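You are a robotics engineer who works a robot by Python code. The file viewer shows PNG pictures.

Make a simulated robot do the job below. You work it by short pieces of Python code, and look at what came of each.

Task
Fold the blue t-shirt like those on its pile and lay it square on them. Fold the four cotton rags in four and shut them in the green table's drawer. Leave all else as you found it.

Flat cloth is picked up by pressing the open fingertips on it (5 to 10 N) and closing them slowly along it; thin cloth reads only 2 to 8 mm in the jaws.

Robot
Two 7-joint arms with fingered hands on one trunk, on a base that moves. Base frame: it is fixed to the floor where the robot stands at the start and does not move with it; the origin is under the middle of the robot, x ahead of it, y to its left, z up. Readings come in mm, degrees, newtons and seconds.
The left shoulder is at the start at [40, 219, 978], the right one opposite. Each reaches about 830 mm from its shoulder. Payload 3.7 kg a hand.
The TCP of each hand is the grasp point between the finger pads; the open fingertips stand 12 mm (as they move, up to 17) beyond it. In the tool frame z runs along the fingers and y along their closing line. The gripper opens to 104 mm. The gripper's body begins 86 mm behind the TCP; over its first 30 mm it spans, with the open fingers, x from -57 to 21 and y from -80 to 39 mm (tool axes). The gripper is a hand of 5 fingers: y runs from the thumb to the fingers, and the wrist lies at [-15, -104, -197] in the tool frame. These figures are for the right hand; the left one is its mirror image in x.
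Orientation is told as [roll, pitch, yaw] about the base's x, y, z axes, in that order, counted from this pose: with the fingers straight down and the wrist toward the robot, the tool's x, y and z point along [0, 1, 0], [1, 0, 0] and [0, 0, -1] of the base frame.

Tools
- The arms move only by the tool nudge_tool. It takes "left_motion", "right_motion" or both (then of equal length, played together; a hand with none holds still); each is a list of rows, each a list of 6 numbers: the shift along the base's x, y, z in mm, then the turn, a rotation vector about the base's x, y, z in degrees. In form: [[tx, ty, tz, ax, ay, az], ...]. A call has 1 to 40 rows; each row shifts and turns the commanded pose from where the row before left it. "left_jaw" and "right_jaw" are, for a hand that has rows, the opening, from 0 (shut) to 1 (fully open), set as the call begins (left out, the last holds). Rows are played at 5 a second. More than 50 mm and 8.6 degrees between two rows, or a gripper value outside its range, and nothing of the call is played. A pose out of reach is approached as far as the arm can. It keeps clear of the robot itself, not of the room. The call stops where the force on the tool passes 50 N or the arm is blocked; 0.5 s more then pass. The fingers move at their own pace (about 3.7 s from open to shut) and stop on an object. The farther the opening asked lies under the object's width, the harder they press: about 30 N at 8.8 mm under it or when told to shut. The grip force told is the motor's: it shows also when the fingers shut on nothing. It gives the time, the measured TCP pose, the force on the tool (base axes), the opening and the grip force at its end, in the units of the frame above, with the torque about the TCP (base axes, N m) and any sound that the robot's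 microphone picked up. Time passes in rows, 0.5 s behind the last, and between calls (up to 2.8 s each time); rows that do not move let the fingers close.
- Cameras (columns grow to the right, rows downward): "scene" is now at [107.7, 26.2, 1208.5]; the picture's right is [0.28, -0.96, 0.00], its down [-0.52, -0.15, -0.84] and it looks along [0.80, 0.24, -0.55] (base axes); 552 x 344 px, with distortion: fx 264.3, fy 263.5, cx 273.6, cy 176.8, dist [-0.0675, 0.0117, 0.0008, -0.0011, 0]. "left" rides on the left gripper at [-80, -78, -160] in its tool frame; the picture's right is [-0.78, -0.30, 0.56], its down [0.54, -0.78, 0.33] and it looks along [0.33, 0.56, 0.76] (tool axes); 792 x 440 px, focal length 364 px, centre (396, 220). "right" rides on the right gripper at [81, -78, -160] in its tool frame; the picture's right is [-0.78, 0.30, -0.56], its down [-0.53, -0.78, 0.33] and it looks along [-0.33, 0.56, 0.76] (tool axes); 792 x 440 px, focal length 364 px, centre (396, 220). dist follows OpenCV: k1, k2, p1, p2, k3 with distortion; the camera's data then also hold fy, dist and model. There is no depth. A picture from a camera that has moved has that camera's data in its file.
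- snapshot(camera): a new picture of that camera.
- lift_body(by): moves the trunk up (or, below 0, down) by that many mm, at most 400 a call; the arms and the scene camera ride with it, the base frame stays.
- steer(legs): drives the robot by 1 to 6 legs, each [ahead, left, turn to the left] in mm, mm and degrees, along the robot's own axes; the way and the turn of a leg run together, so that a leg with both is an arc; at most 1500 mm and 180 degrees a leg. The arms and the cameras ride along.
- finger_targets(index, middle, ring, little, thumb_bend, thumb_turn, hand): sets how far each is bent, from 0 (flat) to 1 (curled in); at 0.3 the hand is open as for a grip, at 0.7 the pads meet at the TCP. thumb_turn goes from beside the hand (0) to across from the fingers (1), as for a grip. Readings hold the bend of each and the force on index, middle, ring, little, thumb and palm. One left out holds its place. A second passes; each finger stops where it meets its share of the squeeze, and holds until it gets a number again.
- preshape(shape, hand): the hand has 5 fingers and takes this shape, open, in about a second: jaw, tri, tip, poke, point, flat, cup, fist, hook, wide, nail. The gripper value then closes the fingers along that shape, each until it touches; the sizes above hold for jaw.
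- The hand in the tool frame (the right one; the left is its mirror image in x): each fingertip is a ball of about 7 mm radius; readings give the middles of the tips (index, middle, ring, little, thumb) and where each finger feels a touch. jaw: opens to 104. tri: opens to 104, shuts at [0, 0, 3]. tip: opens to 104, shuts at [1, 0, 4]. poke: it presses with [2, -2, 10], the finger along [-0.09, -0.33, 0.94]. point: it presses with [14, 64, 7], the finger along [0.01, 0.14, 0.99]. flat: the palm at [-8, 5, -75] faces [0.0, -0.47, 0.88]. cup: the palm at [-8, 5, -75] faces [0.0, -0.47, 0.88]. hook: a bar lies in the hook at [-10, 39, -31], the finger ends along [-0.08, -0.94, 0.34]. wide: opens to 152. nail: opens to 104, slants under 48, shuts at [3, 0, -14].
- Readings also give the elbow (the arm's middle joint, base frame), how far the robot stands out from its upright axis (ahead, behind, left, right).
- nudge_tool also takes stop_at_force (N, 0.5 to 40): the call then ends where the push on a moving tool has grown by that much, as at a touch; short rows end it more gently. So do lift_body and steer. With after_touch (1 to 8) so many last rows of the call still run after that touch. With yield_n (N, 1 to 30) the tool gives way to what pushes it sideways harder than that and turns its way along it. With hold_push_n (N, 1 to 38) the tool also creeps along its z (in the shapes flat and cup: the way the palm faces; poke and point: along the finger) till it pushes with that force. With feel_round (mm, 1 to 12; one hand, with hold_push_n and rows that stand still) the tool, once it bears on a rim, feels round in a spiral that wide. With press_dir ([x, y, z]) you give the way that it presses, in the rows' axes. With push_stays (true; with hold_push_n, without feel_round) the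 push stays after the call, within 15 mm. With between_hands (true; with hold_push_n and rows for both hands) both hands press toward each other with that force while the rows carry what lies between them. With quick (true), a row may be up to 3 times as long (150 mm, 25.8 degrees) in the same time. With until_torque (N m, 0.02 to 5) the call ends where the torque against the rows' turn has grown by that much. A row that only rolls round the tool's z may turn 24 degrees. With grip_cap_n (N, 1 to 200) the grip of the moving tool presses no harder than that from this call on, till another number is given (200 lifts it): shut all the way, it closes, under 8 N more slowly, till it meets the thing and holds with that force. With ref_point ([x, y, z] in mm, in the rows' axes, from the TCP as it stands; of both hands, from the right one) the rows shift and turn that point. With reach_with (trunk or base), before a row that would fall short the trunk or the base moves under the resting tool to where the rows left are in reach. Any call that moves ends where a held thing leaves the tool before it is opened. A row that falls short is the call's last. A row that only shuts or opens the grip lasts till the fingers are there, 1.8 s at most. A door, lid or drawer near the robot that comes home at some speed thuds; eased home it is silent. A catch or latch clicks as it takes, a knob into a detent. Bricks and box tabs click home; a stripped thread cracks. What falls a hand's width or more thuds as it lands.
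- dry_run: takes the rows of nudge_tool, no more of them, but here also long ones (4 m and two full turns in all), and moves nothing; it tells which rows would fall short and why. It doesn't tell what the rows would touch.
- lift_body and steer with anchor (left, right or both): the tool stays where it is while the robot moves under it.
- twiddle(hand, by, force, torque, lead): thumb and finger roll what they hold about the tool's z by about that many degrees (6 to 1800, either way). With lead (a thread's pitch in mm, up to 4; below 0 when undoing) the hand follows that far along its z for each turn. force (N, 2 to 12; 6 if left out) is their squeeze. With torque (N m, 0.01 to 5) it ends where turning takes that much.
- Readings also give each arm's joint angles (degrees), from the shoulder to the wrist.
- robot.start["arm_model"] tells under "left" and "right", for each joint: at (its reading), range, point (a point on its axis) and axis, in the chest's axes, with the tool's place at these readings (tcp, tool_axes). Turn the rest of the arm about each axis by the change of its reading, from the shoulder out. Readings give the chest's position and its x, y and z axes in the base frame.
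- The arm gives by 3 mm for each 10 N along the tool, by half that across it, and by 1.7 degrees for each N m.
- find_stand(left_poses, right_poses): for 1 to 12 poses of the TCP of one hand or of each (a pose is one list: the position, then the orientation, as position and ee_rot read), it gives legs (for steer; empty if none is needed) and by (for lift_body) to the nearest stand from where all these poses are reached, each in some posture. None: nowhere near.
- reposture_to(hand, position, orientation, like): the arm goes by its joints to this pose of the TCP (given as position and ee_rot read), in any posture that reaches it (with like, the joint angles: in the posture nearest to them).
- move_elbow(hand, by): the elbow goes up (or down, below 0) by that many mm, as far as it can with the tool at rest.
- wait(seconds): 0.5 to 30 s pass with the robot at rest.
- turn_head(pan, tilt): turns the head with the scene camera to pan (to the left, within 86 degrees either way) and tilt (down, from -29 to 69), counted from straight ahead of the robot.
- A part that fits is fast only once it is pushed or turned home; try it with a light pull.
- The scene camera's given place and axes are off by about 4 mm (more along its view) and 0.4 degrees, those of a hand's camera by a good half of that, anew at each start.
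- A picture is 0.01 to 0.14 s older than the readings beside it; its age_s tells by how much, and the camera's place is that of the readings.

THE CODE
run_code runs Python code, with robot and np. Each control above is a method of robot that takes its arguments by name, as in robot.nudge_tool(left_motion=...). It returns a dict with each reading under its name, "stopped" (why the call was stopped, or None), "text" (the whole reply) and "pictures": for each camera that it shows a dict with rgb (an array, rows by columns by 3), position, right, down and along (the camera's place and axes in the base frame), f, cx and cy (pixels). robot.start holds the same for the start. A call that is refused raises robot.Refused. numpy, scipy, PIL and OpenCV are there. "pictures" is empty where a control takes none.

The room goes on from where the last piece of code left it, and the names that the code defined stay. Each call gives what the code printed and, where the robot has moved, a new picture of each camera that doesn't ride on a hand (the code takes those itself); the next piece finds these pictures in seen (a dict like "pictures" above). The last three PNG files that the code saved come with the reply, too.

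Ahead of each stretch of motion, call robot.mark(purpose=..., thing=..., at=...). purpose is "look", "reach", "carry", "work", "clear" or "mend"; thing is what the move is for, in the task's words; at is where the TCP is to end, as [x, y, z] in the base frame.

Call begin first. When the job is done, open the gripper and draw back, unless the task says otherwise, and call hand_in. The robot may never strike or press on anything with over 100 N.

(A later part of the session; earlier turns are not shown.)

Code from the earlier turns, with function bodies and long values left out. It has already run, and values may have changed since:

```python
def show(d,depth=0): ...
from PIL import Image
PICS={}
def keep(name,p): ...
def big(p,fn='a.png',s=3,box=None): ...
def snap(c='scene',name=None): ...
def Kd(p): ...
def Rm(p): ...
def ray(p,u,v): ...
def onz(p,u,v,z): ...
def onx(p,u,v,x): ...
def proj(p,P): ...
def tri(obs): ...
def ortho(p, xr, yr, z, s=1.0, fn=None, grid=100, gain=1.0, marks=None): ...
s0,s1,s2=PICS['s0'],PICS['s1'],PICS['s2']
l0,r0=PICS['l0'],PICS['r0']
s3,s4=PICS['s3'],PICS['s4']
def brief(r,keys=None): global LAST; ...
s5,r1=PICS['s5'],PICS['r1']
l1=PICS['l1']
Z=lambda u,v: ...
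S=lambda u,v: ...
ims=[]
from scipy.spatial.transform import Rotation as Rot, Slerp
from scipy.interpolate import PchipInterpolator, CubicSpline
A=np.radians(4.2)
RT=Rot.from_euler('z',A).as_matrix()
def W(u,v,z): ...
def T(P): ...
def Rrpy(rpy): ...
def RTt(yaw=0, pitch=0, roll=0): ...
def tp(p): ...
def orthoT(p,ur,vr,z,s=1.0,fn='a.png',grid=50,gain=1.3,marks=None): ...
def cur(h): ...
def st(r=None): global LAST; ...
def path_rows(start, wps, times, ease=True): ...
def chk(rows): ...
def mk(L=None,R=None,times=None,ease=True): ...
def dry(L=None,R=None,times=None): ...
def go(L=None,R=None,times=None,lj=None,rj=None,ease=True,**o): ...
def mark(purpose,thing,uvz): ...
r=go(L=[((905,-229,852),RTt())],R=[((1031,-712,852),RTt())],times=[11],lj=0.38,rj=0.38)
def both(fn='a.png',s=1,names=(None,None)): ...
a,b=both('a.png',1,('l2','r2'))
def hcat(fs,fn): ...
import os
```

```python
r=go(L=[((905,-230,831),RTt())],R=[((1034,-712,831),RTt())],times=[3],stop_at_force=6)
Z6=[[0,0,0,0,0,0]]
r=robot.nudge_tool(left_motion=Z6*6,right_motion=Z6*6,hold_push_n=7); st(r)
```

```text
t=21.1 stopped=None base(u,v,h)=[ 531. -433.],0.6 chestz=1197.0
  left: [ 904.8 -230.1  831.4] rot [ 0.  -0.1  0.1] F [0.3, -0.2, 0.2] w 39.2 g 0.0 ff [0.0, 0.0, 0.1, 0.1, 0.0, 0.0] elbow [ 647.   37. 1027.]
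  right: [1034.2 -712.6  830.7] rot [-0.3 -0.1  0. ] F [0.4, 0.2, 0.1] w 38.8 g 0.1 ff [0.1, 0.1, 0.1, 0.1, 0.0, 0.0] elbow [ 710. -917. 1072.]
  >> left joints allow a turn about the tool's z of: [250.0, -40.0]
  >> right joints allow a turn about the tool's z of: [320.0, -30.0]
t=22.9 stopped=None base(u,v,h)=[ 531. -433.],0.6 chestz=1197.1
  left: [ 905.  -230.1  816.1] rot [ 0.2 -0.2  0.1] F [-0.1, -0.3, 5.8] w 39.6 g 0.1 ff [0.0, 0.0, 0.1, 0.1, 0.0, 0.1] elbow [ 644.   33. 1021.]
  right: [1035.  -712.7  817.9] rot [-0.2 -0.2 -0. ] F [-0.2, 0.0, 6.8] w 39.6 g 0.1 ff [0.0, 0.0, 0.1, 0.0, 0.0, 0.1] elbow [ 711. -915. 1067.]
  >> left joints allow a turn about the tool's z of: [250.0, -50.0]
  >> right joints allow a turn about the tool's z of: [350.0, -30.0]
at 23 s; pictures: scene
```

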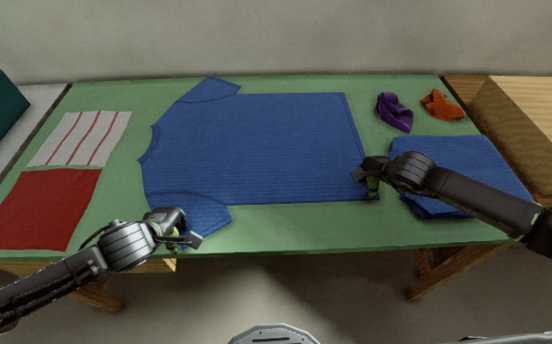

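```python
mark('work','the blue t-shirt: pinch the near side',(905,-230,817))
r=robot.nudge_tool(left_motion=Z6*10,right_motion=Z6*10,left_jaw=0,right_jaw=0,hold_push_n=7); st(r)
print(r['left_fingertips'],r['right_fingertips'])
a,b=both('a.png',1,('l3','r3'))
```

```text
t=26.9 stopped=None base(u,v,h)=[ 531. -433.],0.6 chestz=1197.0
  left: [ 905.5 -230.   816.5] rot [0.4 0.  0.1] F [0.2, 0.5, 5.8] w 0.0 g 30.3 ff [0.0, 0.1, 0.0, 0.1, 0.1, 0.1] elbow [ 645.   33. 1020.]
  right: [1034.1 -712.4  818.4] rot [-0.1  0.1  0. ] F [-1.2, -0.5, 7.2] w 0.0 g 30.3 ff [0.0, 0.0, 0.0, 0.1, 0.0, 0.0] elbow [ 711. -915. 1067.]
  >> left joints allow a turn about the tool's z of: [250.0, -50.0]
  >> right joints allow a turn about the tool's z of: [350.0, -30.0]
[[-7.4, 4.0, 5.0], [8.3, 2.6, 4.2], [26.6, -0.1, 1.4], [41.9, 1.4, -12.2], [-0.3, -8.0, 4.0]] [[7.6, 5.5, 5.4], [-13.4, 0.3, 2.7], [-26.6, -0.5, 1.9], [-41.8, 2.5, -11.6], [0.2, -8.0, 3.9]]
at 27 s; pictures: scene, a.png
```

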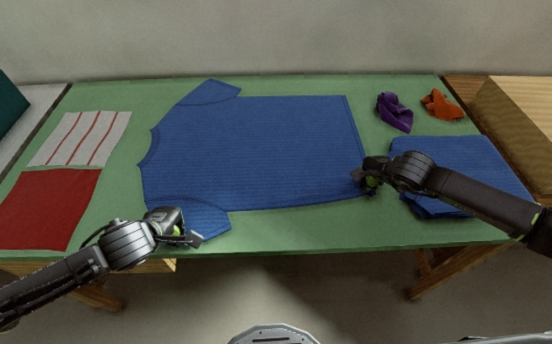

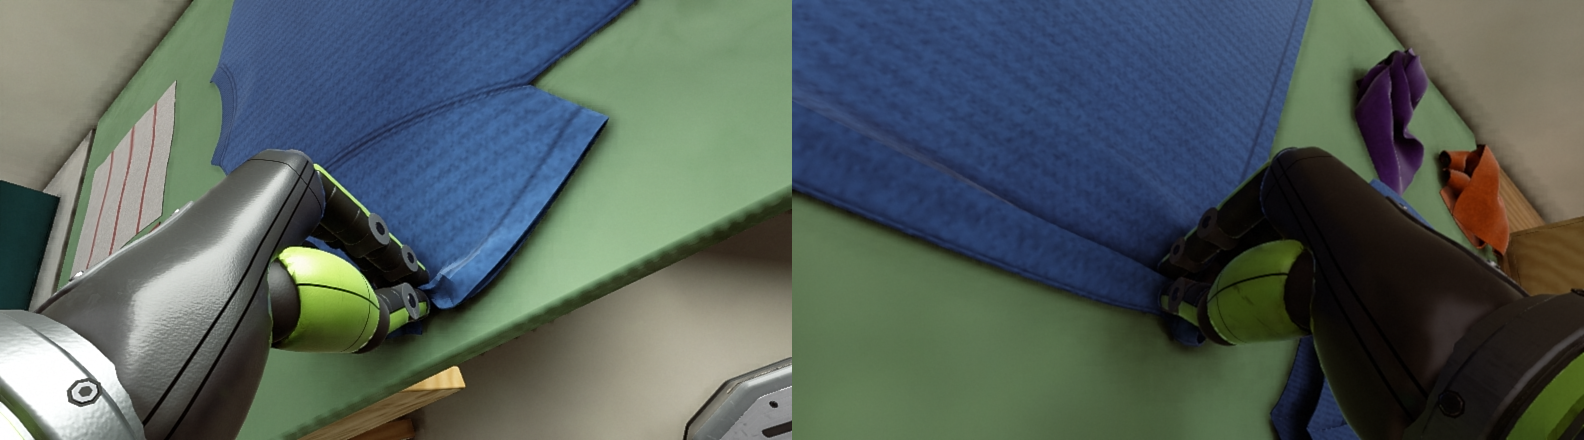

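```python
mark('work','the blue t-shirt: lift the near side and draw it into reach',(890,-230,880))
r=go(L=[((895,-230,870),RTt())],R=[((1024,-712,858),RTt())],times=[5])
a,b=both('a.png',1,('l4','r4'))
p=snap('scene','s6'); orthoT(p,(780,1650),(-1200,50),810,1.1,'b.png')
```

```text
t=28.4 stopped=None base(u,v,h)=[ 531. -433.],0.6 chestz=1197.0
  left: [ 893.9 -230.6  866.6] rot [-0.1  0.2  0. ] F [0.4, -0.3, -0.5] w 0.0 g 29.6 ff [0.0, 0.0, 0.0, 0.0, 0.0, 0.0] elbow [ 650.   43. 1037.]
  right: [1023.5 -712.2  854.1] rot [-0.3  0.3 -0. ] F [0.1, 0.2, 0.0] w 0.0 g 29.9 ff [0.0, 0.0, 0.0, 0.0, 0.0, 0.1] elbow [ 705. -925. 1083.]
  >> left joints allow a turn about the tool's z of: [250.0, -40.0]
  >> right joints allow a turn about the tool's z of: [320.0, -30.0]
at 29 s; pictures: scene, a.png, b.png
```

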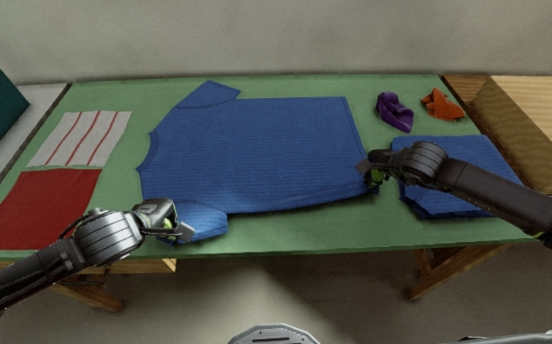

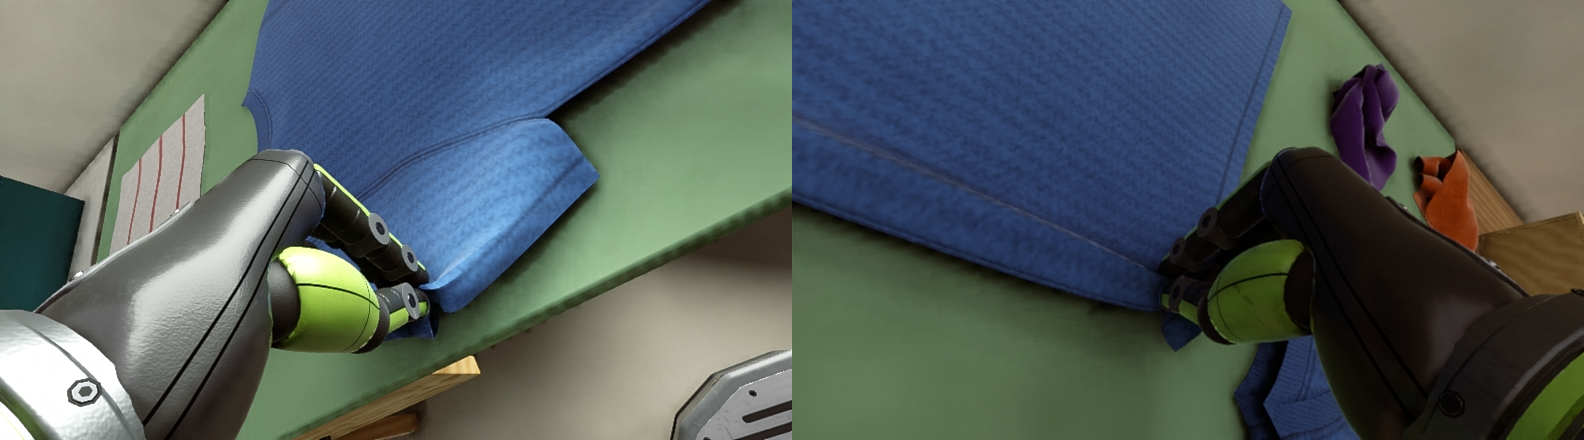

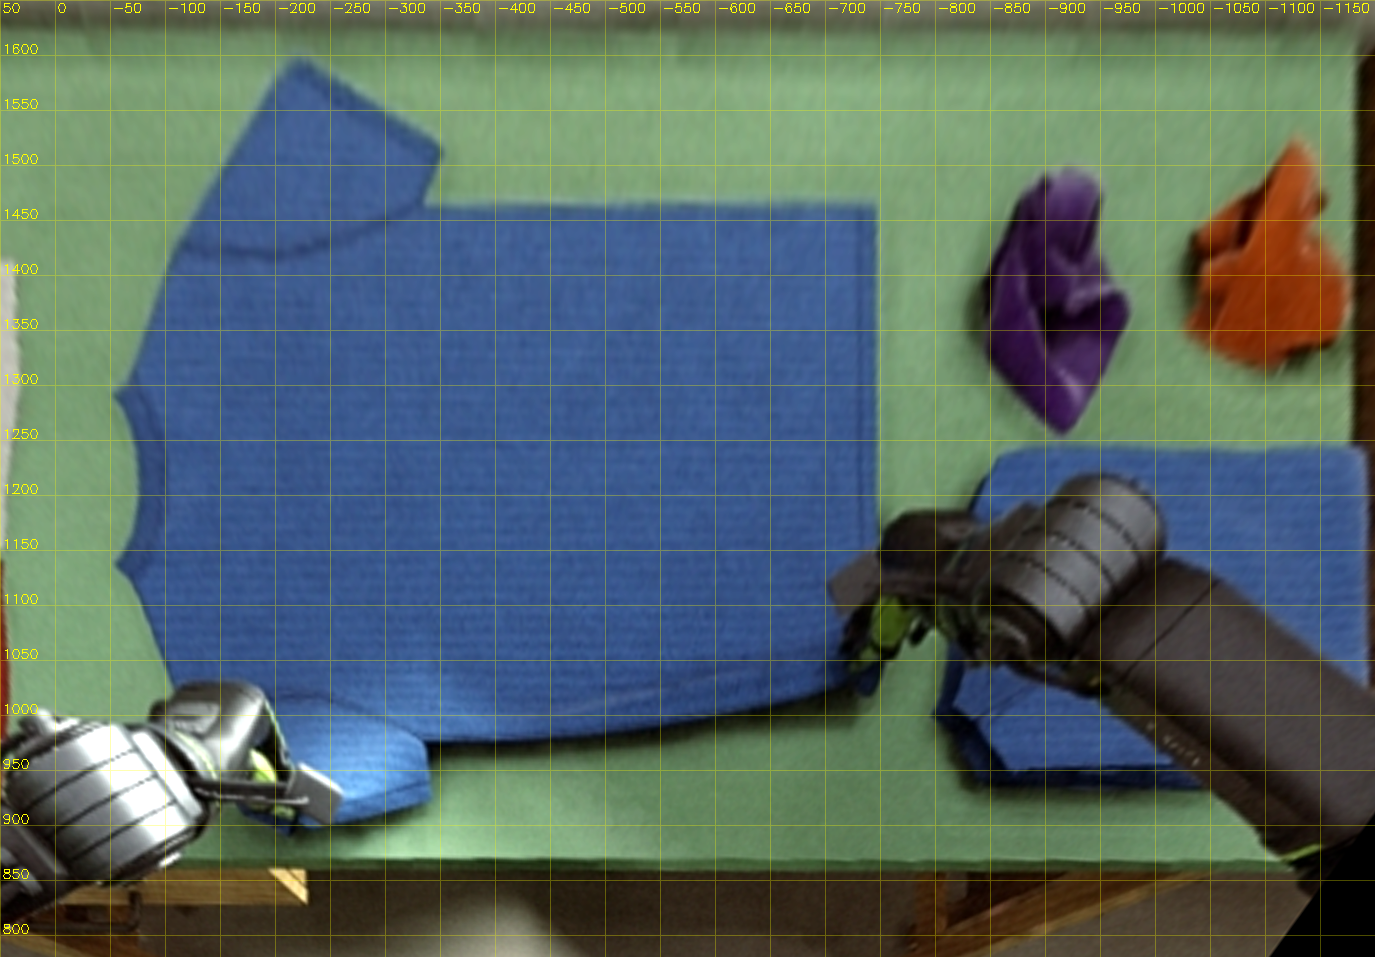

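```python
mark('work','the blue t-shirt: draw it into reach',(704,-230,870))
r=robot.steer(legs=[[-140,0,0]]); st(r)
p=snap('scene','s7'); orthoT(p,(650,1550),(-1200,50),810,1.1,'b.png')
```

```text
t=31.0 stopped=None base(u,v,h)=[ 395. -442.],1.1 chestz=1197.0
  left: [ 755.6 -230.4  866.5] rot [-0.1  0.3  0.4] F [0.3, -0.3, -0.5] w 0.0 g 29.6 ff [0.1, 0.0, 0.0, 0.0, 0.0, 0.0] elbow [ 510.   41. 1037.]
  right: [ 888.1 -711.   854.5] rot [-0.2  0.2  0.4] F [0.1, 0.2, 0.1] w 0.0 g 29.7 ff [0.0, 0.1, 0.0, 0.0, 0.1, 0.0] elbow [ 572. -926. 1083.]
at 31 s; pictures: scene, b.png
```

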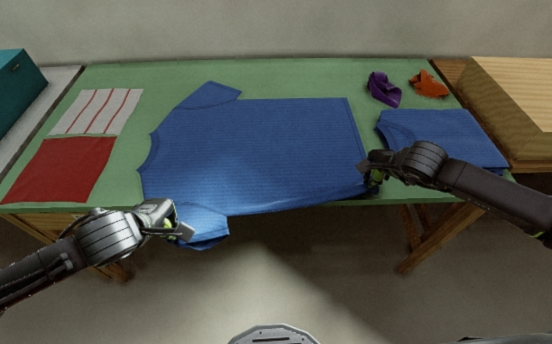

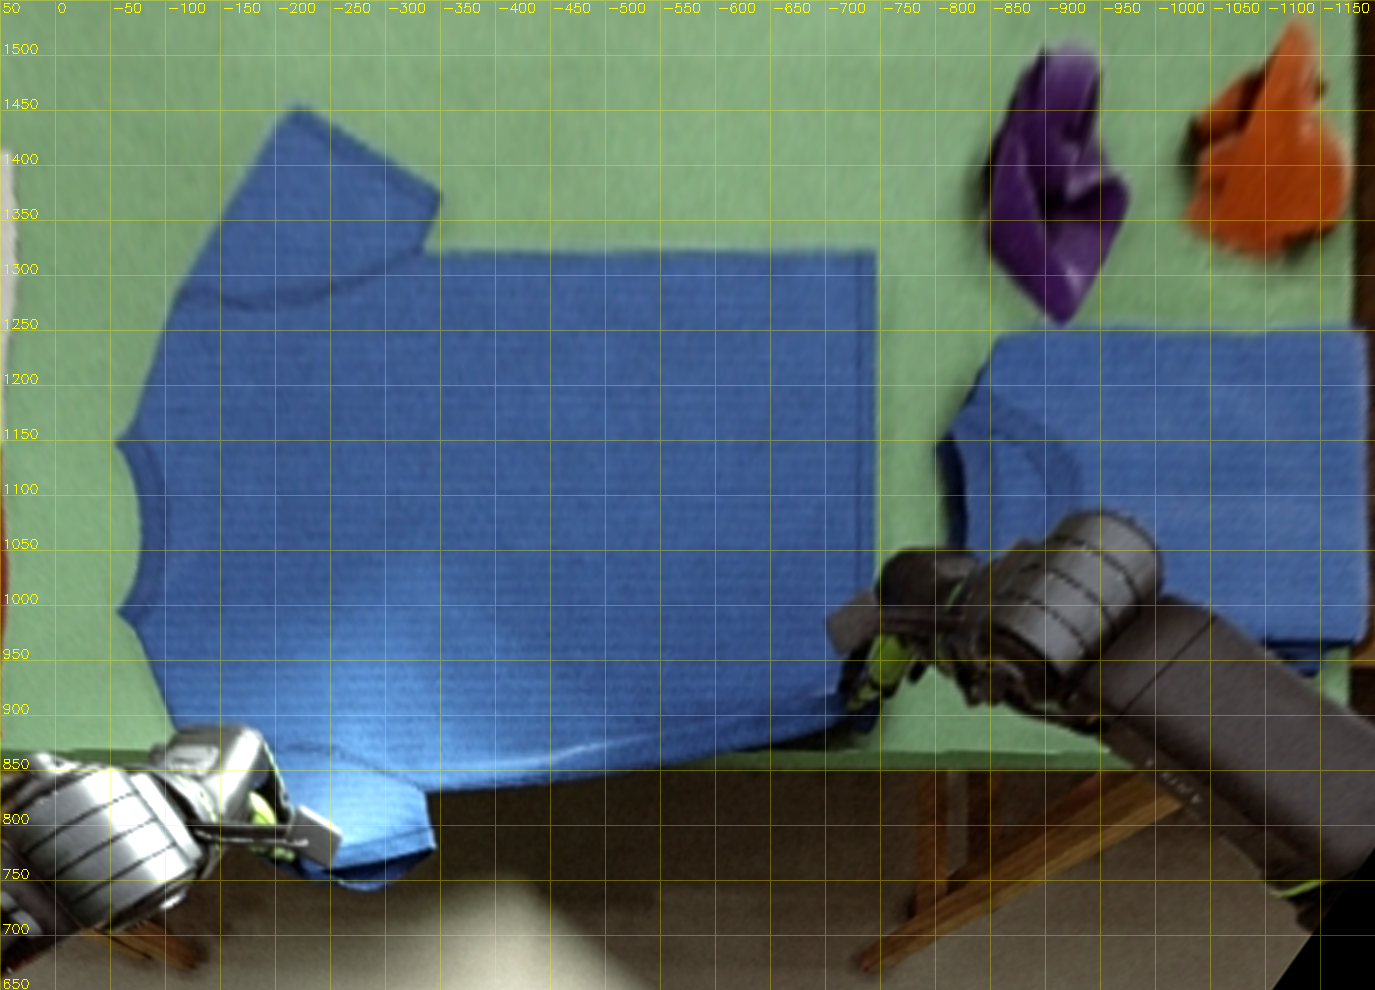

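```python
mark('work','the blue t-shirt: fold the near side in',(1052,-230,835))
L=[((711,-230,867),RTt()),((765,-230,935),RTt(0,2)),((880,-230,970),RTt(0,5)),((990,-230,930),RTt(0,8)),((1050,-230,845),RTt(0,10))]
R=[((843,-711,854),RTt()),((858,-711,862),RTt(0,6)),((885,-711,868),RTt(0,14)),((912,-711,858),RTt(0,22)),((926,-711,838),RTt(0,28))]
times=[4,9,14,19,25]
d=dry(L,R,times)
if 'every row is in reach' in d['text']:
    r=go(L,R,times)
    a,b=both('a.png',1,('l5','r5'))
    p=snap('scene','s8'); orthoT(p,(750,1500),(-1000,50),810,1.3,'b.png')
```

```text
{'left_motion': (np.float64(26.4), np.float64(0.6)), 'right_motion': (np.float64(17.0), np.float64(1.6))}
left hand would fall short: row 3 (row 3: joint 4 at its end (1 is at the shoulder); short by 9.0 mm and 0.0 degrees; another posture of the arm reaches the last pose; with reach_with the robot looks for a place from which the rows are in reach)
left fingertips at the last pose, as now bent (base frame): [[1067.0, -159.0, 839.0], [1065.0, -144.0, 840.0], [1061.0, -125.0, 844.0], [1064.0, -110.0, 856.0], [1056.0, -152.0, 842.0]]
right fingertips at the last pose, as now bent (base frame): [[977.0, -634.0, 831.0], [975.0, -654.0, 836.0], [976.0, -668.0, 837.0], [985.0, -682.0, 847.0], [967.0, -641.0, 838.0]]
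at 31 s; pictures: scene
```

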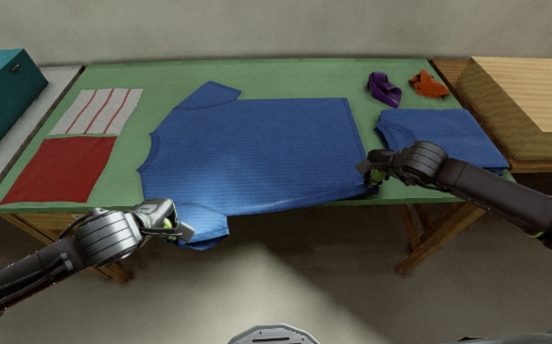

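```python
L=[((711,-230,867),RTt(0,14)),((765,-230,935),RTt(0,14)),((880,-230,970),RTt(0,13)),((990,-230,930),RTt(0,11)),((1050,-230,845),RTt(0,10))]
d=dry(L,R,times)
if 'every row is in reach' in d['text']:
    r=go(L,R,times)
    a,b=both('a.png',1,('l5','r5'))
    p=snap('scene','s8'); orthoT(p,(750,1500),(-1000,50),810,1.3,'b.png')
```

```text
{'left_motion': (np.float64(26.4), np.float64(3.4)), 'right_motion': (np.float64(17.0), np.float64(1.6))}
every row is in reach
left fingertips at the last pose, as now bent (base frame): [[1067.0, -159.0, 839.0], [1065.0, -144.0, 840.0], [1061.0, -125.0, 843.0], [1064.0, -110.0, 856.0], [1056.0, -152.0, 842.0]]
right fingertips at the last pose, as now bent (base frame): [[977.0, -634.0, 831.0], [975.0, -654.0, 836.0], [976.0, -668.0, 837.0], [985.0, -682.0, 847.0], [967.0, -641.0, 838.0]]
t=40.6 stopped=None base(u,v,h)=[ 395. -442.],1.1 chestz=1196.3
  left: [1049.7 -229.3  844.2] rot [-0.1  9.9 -0.1] F [0.1, -0.2, 0.3] w 0.0 g 30.1 ff [0.0, 0.0, 0.0, 0.0, 0.0, 0.1] elbow [ 699. -122. 1056.]
  right: [ 925.6 -710.5  838. ] rot [ 0.1 27.9  0. ] F [0.6, -0.5, 0.2] w 0.0 g 29.8 ff [0.0, 0.0, 0.0, 0.1, 0.1, 0.1] elbow [ 660. -857. 1078.]
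  >> left joints allow a turn about the tool's z of: [40.0, -60.0]
  >> right joints allow a turn about the tool's z of: [90.0, -10.0]
at 41 s; pictures: scene, a.png, b.png
```

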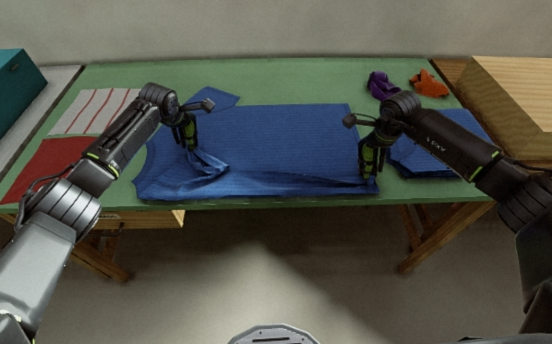

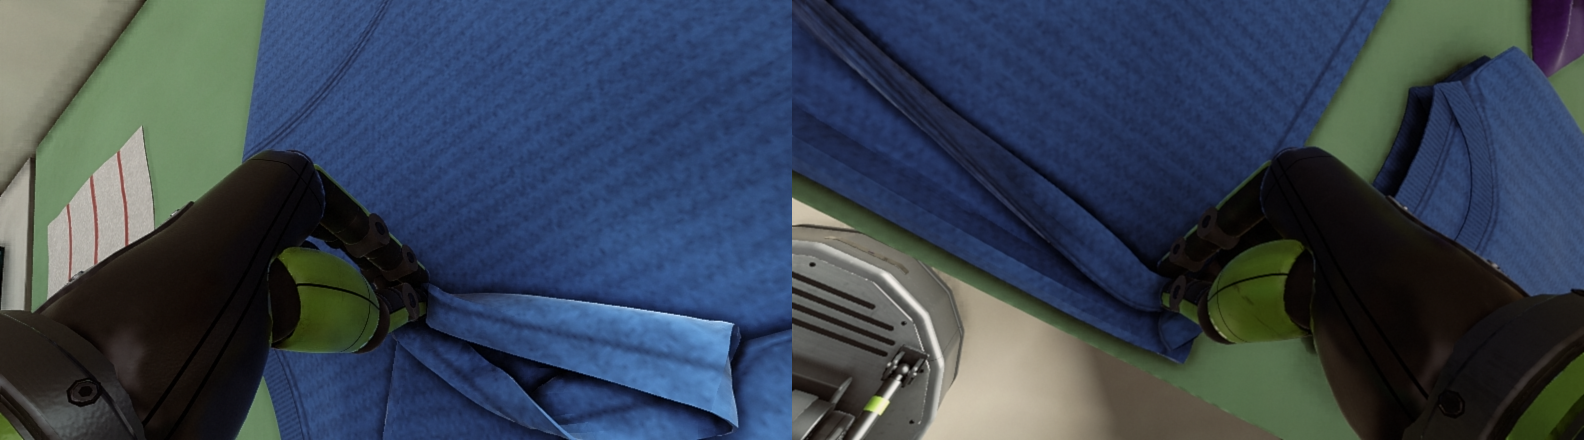

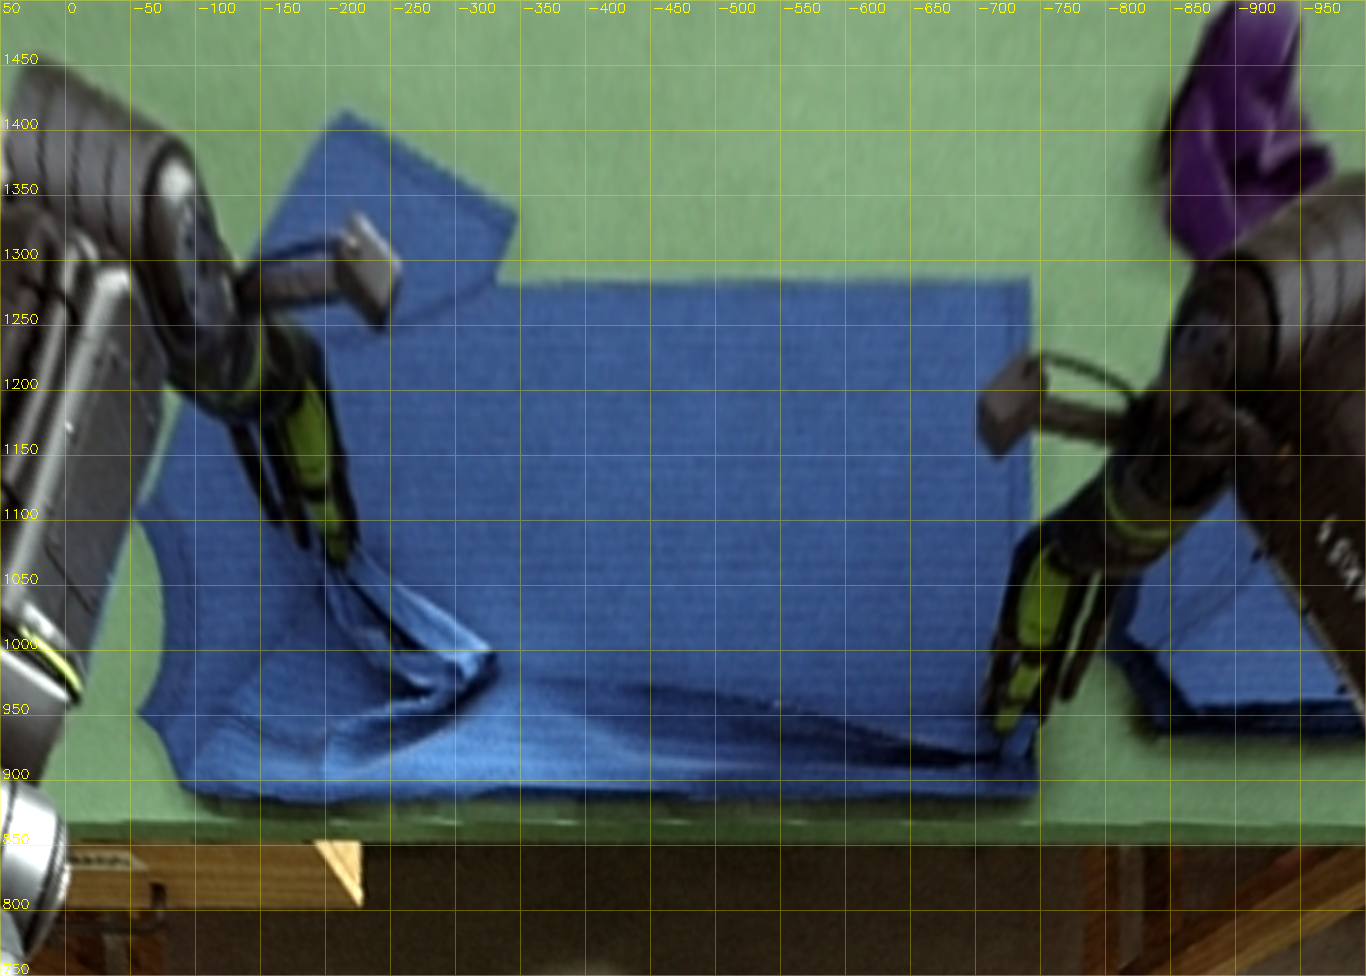

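```python
r=go([((1064,-228,836),RTt(0,10))],[((940,-711,834),RTt(0,28))],[3])
mark('clear','the blue t-shirt: near side',(1110,-228,880))
L=[((1064,-228,837),RTt(0,10)),((1090,-228,842),RTt(0,8)),((1112,-228,885),RTt(0,0))]
R=[((940,-711,836),RTt(0,28)),((975,-711,842),RTt(0,20)),((1030,-711,885),RTt(0,0))]
r=go(L,R,[2,7,13],lj=0.4,rj=0.4)
a,b=both('a.png',1,('l6','r6'))
p=snap('scene','s9'); orthoT(p,(750,1500),(-1000,50),810,1.3,'b.png')
```

```text
t=41.9 stopped=None base(u,v,h)=[ 395. -442.],1.1 chestz=1196.3
  left: [1064.3 -227.9  836.8] rot [-0.2  9.9 -0.1] F [-0.3, -0.4, -0.4] w 0.0 g 30.2 ff [0.0, 0.0, 0.1, 0.0, 0.0, 0.1] elbow [ 708. -138. 1062.]
  right: [ 939.7 -711.2  833.8] rot [-0.3 28.1 -0.2] F [0.6, -0.3, 0.4] w 0.0 g 30.2 ff [0.0, 0.0, 0.0, 0.0, 0.1, 0.1] elbow [ 670. -845. 1078.]
  >> left joints allow a turn about the tool's z of: [30.0, -50.0]
  >> right joints allow a turn about the tool's z of: [90.0, -10.0]
t=45.0 stopped=None base(u,v,h)=[ 395. -442.],1.1 chestz=1196.3
  left: [1112.2 -227.5  885. ] rot [0.3 0.  0.1] F [0.0, -0.3, -0.4] w 42.4 g 0.0 ff [0.0, 0.0, 0.1, 0.0, 0.1, 0.1] elbow [ 718. -145. 1082.]
  right: [1031.2 -710.4  884.9] rot [ 0.  -0.1  0.4] F [-0.2, 0.1, -0.1] w 41.6 g 0.1 ff [0.1, 0.0, 0.0, 0.0, 0.1, 0.1] elbow [ 661. -859. 1083.]
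  >> left joints allow a turn about the tool's z of: [30.0, -40.0]
  >> right joints allow a turn about the tool's z of: [100.0, -20.0]
at 45 s; pictures: scene, a.png, b.png
```

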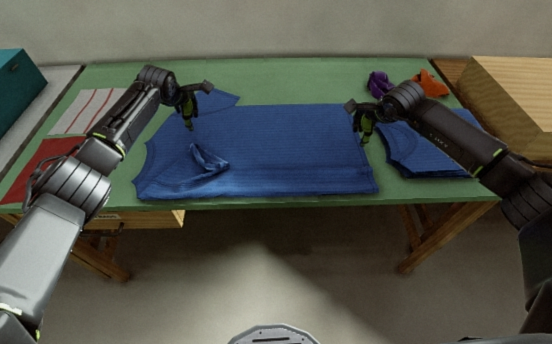

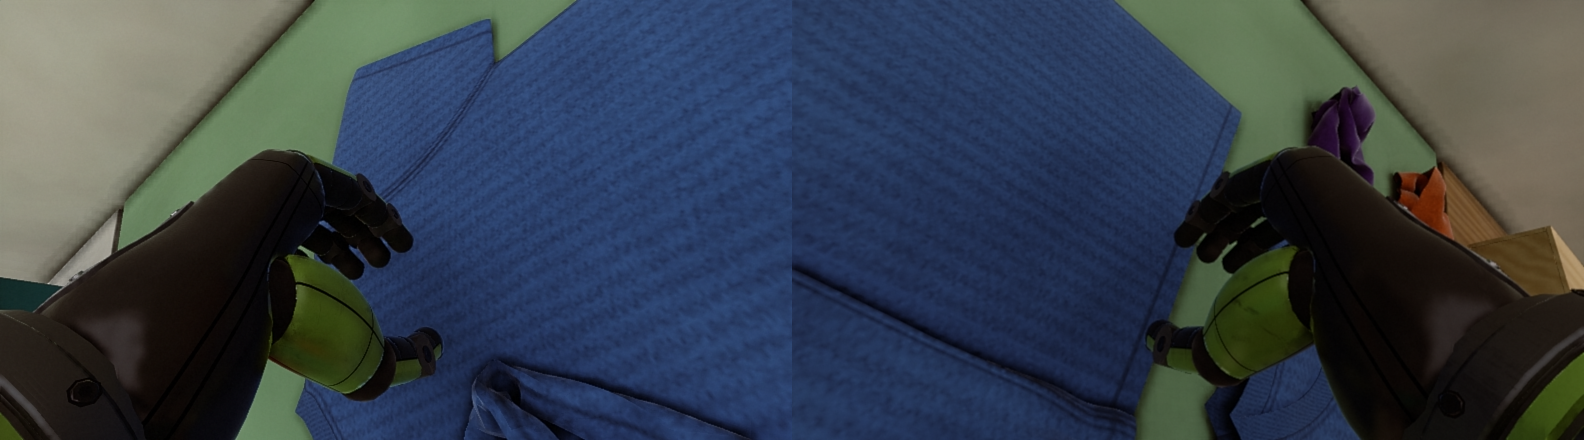

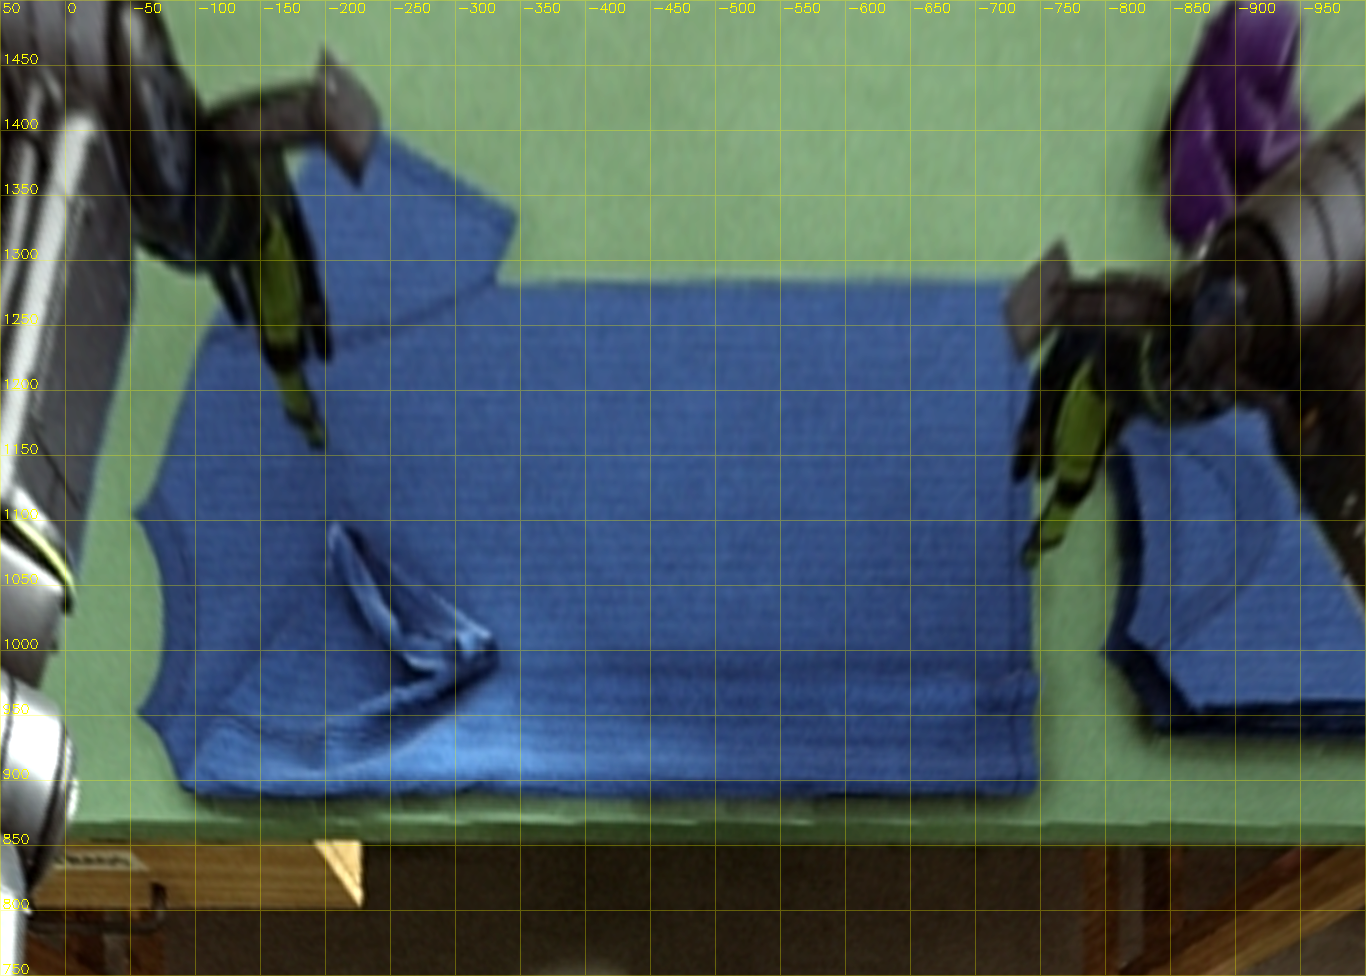

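```python
def bigg(p,fn,s,box,g=1.6):
    im=np.clip(p['rgb'].astype(float)*g,0,255).astype(np.uint8)
    im=Image.fromarray(im).crop(box); im.resize((int(im.width*s),int(im.height*s)),Image.BICUBIC).save(fn)
def avg(c='scene',n=4):
    ps=[snap(c) for i in range(n)]; p=dict(ps[0]); p['rgb']=np.mean([q['rgb'] for q in ps],0).round().astype(np.uint8); return p
p=avg(); bigg(p,'a.png',10,(130,120,270,210))
bigg(PICS['l6'],'b.png',4,(430,320,792,440),2)
bigg(PICS['l5'],'c.png',3.5,(360,240,792,440),1.6)
```

```text
at 45 s; pictures: a.png, b.png, c.png
```

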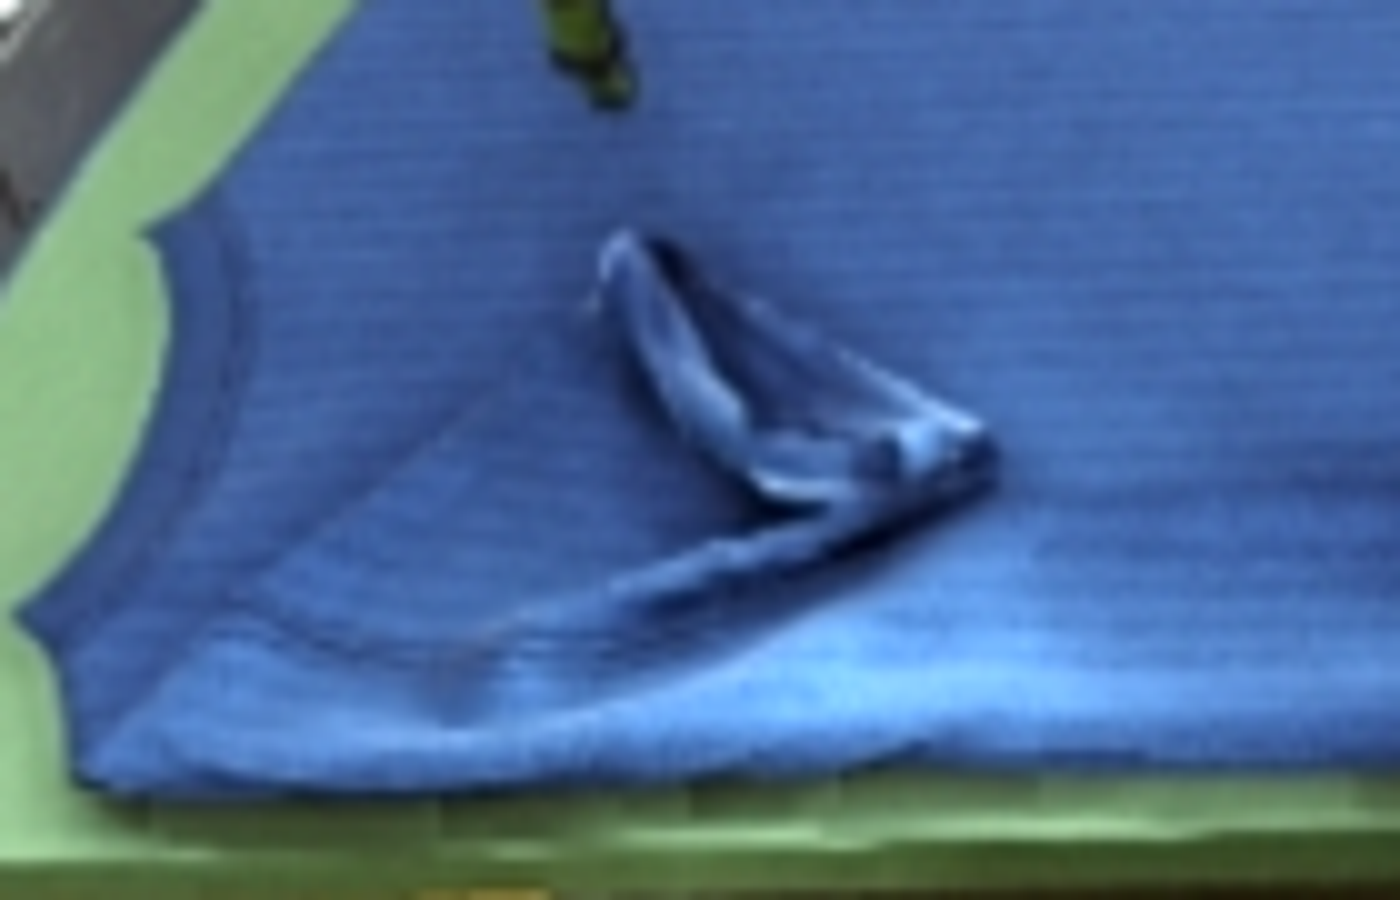

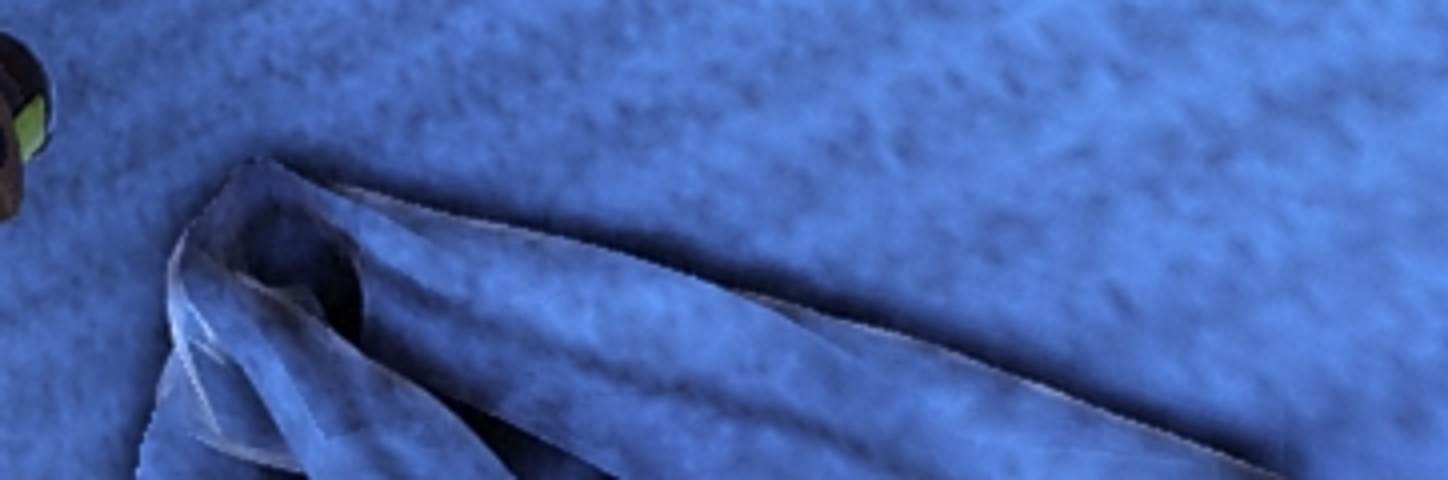

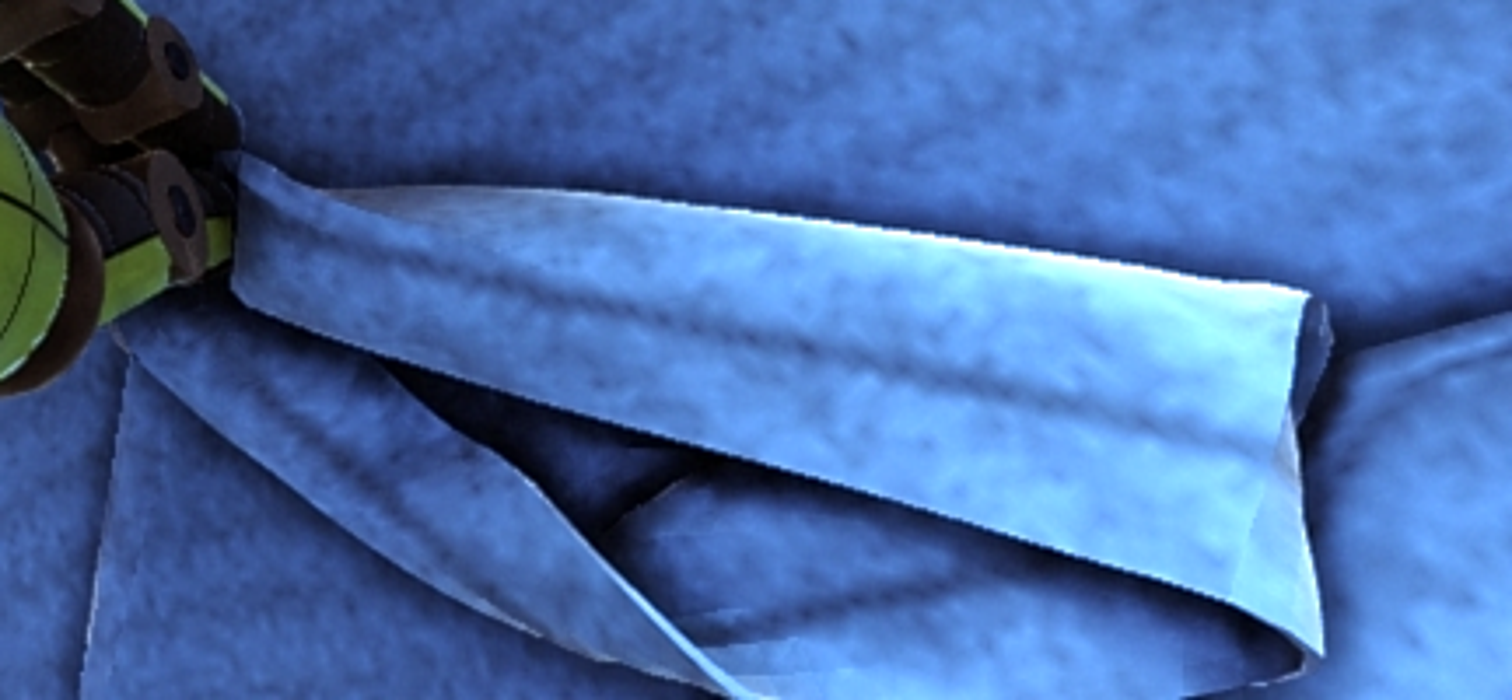

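```python
mark('mend','the blue t-shirt: smooth the near sleeve',(1080,-325,828))
L=[((1000,-228,885),RTt(-18)),((942,-236,862),RTt(-32)),((944,-240,829),RTt(-32)),((1010,-281,827),RTt(-32)),((1075,-322,827),RTt(-32)),((1105,-325,880),RTt(-20))]
times=[4,8,11,16,21,25]
d=dry(L,None,times)
if 'every row is in reach' in d['text']:
    r=go(L,None,times,lj=0.06)
    a=snap('left','l7'); bigg(a,'a.png',1.5,(0,0,792,440))
    p=avg(n=2); orthoT(p,(750,1500),(-1000,50),810,1.3,'b.png')
```

```text
{'left_motion': (np.float64(33.6), np.float64(4.5))}
every row is in reach
left fingertips at the last pose, as now bent (base frame): [[1150.0, -257.0, 875.0], [1155.0, -241.0, 875.0], [1159.0, -224.0, 879.0], [1165.0, -210.0, 891.0], [1097.0, -236.0, 877.0]]
t=51.1 stopped=None base(u,v,h)=[ 395. -442.],1.1 chestz=1197.2
  left: [1104.1 -325.9  879.1] rot [  0.    0.3 -19.9] F [0.0, 0.0, -0.5] w 5.2 g 0.1 ff [0.0, 0.0, 0.0, 0.0, 0.0, 0.0] elbow [ 728. -187. 1087.]
  right: [1030.8 -710.9  884.4] rot [ 0.1 -0.1  0.4] F [-0.1, -0.1, 0.0] w 41.6 g 0.0 ff [0.0, 0.0, 0.1, 0.0, 0.0, 0.1] elbow [ 661. -859. 1084.]
  >> left joints allow a turn about the tool's z of: [10.0, -50.0]
at 51 s; pictures: scene, a.png, b.png
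```

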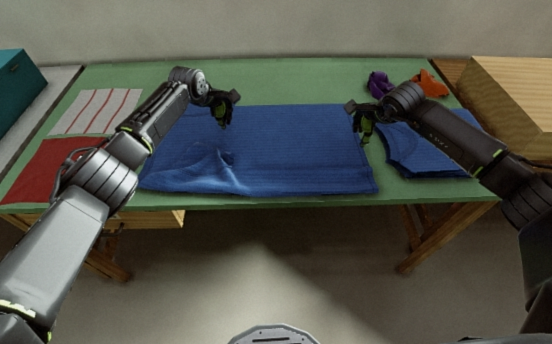

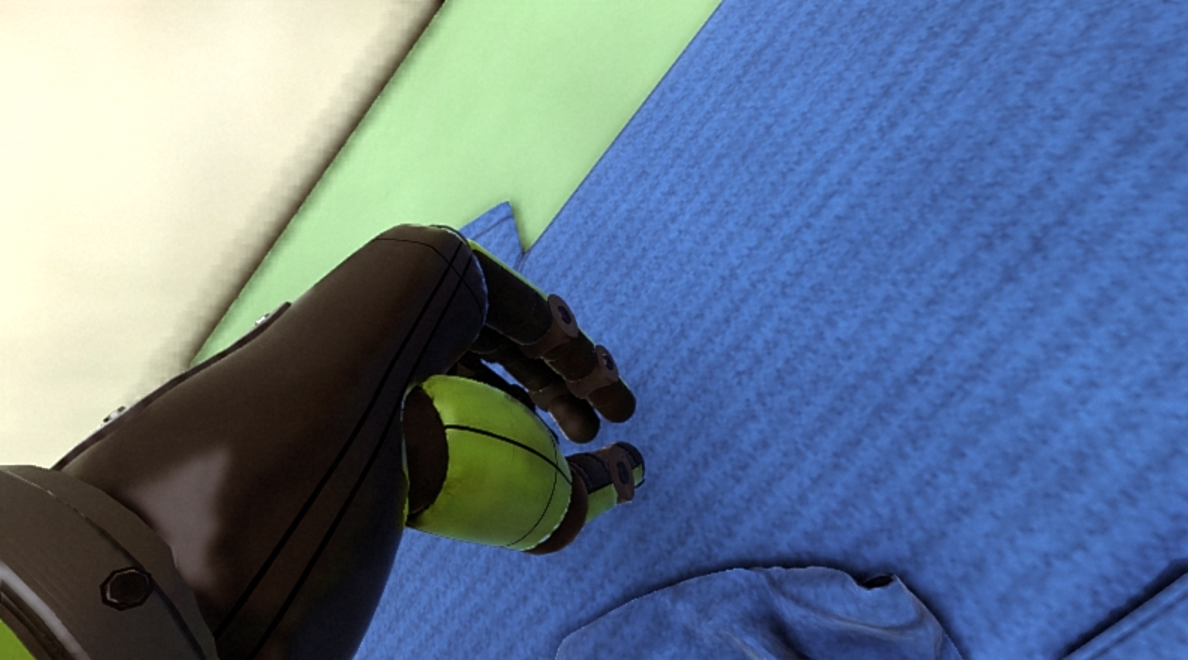

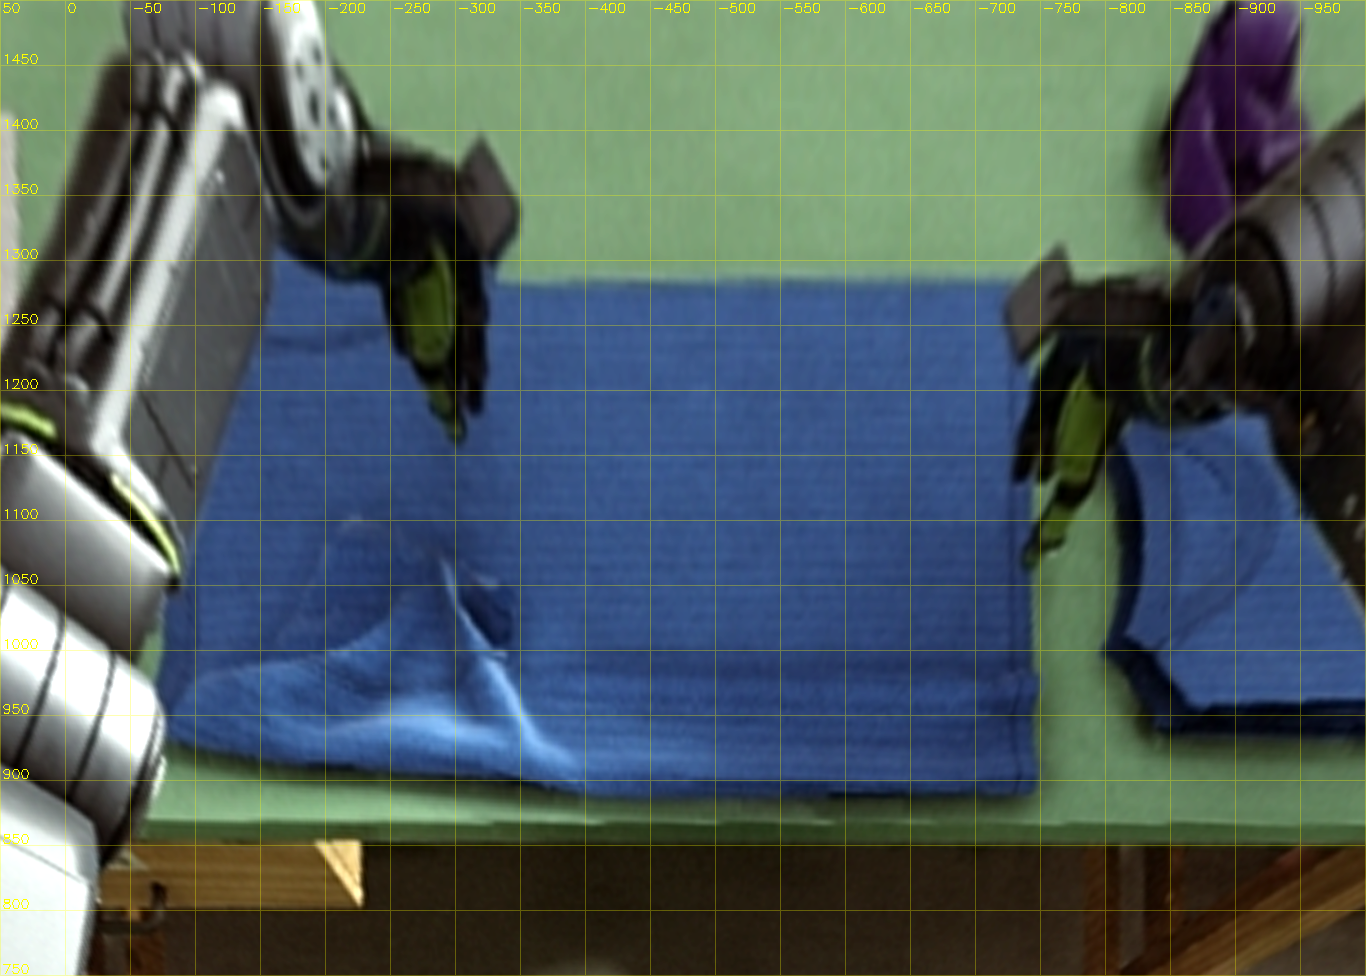

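```python
mark('mend','the blue t-shirt: near sleeve',(960,-130,950))
r=go([((960,-130,950),RTt(0))],None,[8],lj=0.3)
a=snap('left','l8'); bigg(a,'a.png',2,(0,0,792,440))
p=avg(n=3); PICS['s10']=p; bigg(p,'c.png',9,(120,110,290,210))
orthoT(a,(840,1200),(-480,-20),815,2.5,'b.png',gain=1.6)
```

```text
t=53.6 stopped=None base(u,v,h)=[ 395. -442.],1.1 chestz=1197.1
  left: [ 959.1 -129.1  950.2] rot [-0.1 -0.1  0. ] F [0.1, -0.4, 0.0] w 30.0 g 0.1 ff [0.1, 0.1, 0.0, 0.0, 0.0, 0.0] elbow [ 599.   22. 1084.]
  right: [1030.4 -709.7  884.9] rot [ 0.  -0.1  0.4] F [0.2, 0.0, -0.1] w 41.6 g 0.0 ff [0.0, 0.0, 0.0, 0.1, 0.0, 0.0] elbow [ 661. -859. 1084.]
  >> left joints allow a turn about the tool's z of: [110.0, -150.0]
at 54 s; pictures: scene, a.png, c.png, b.png
```

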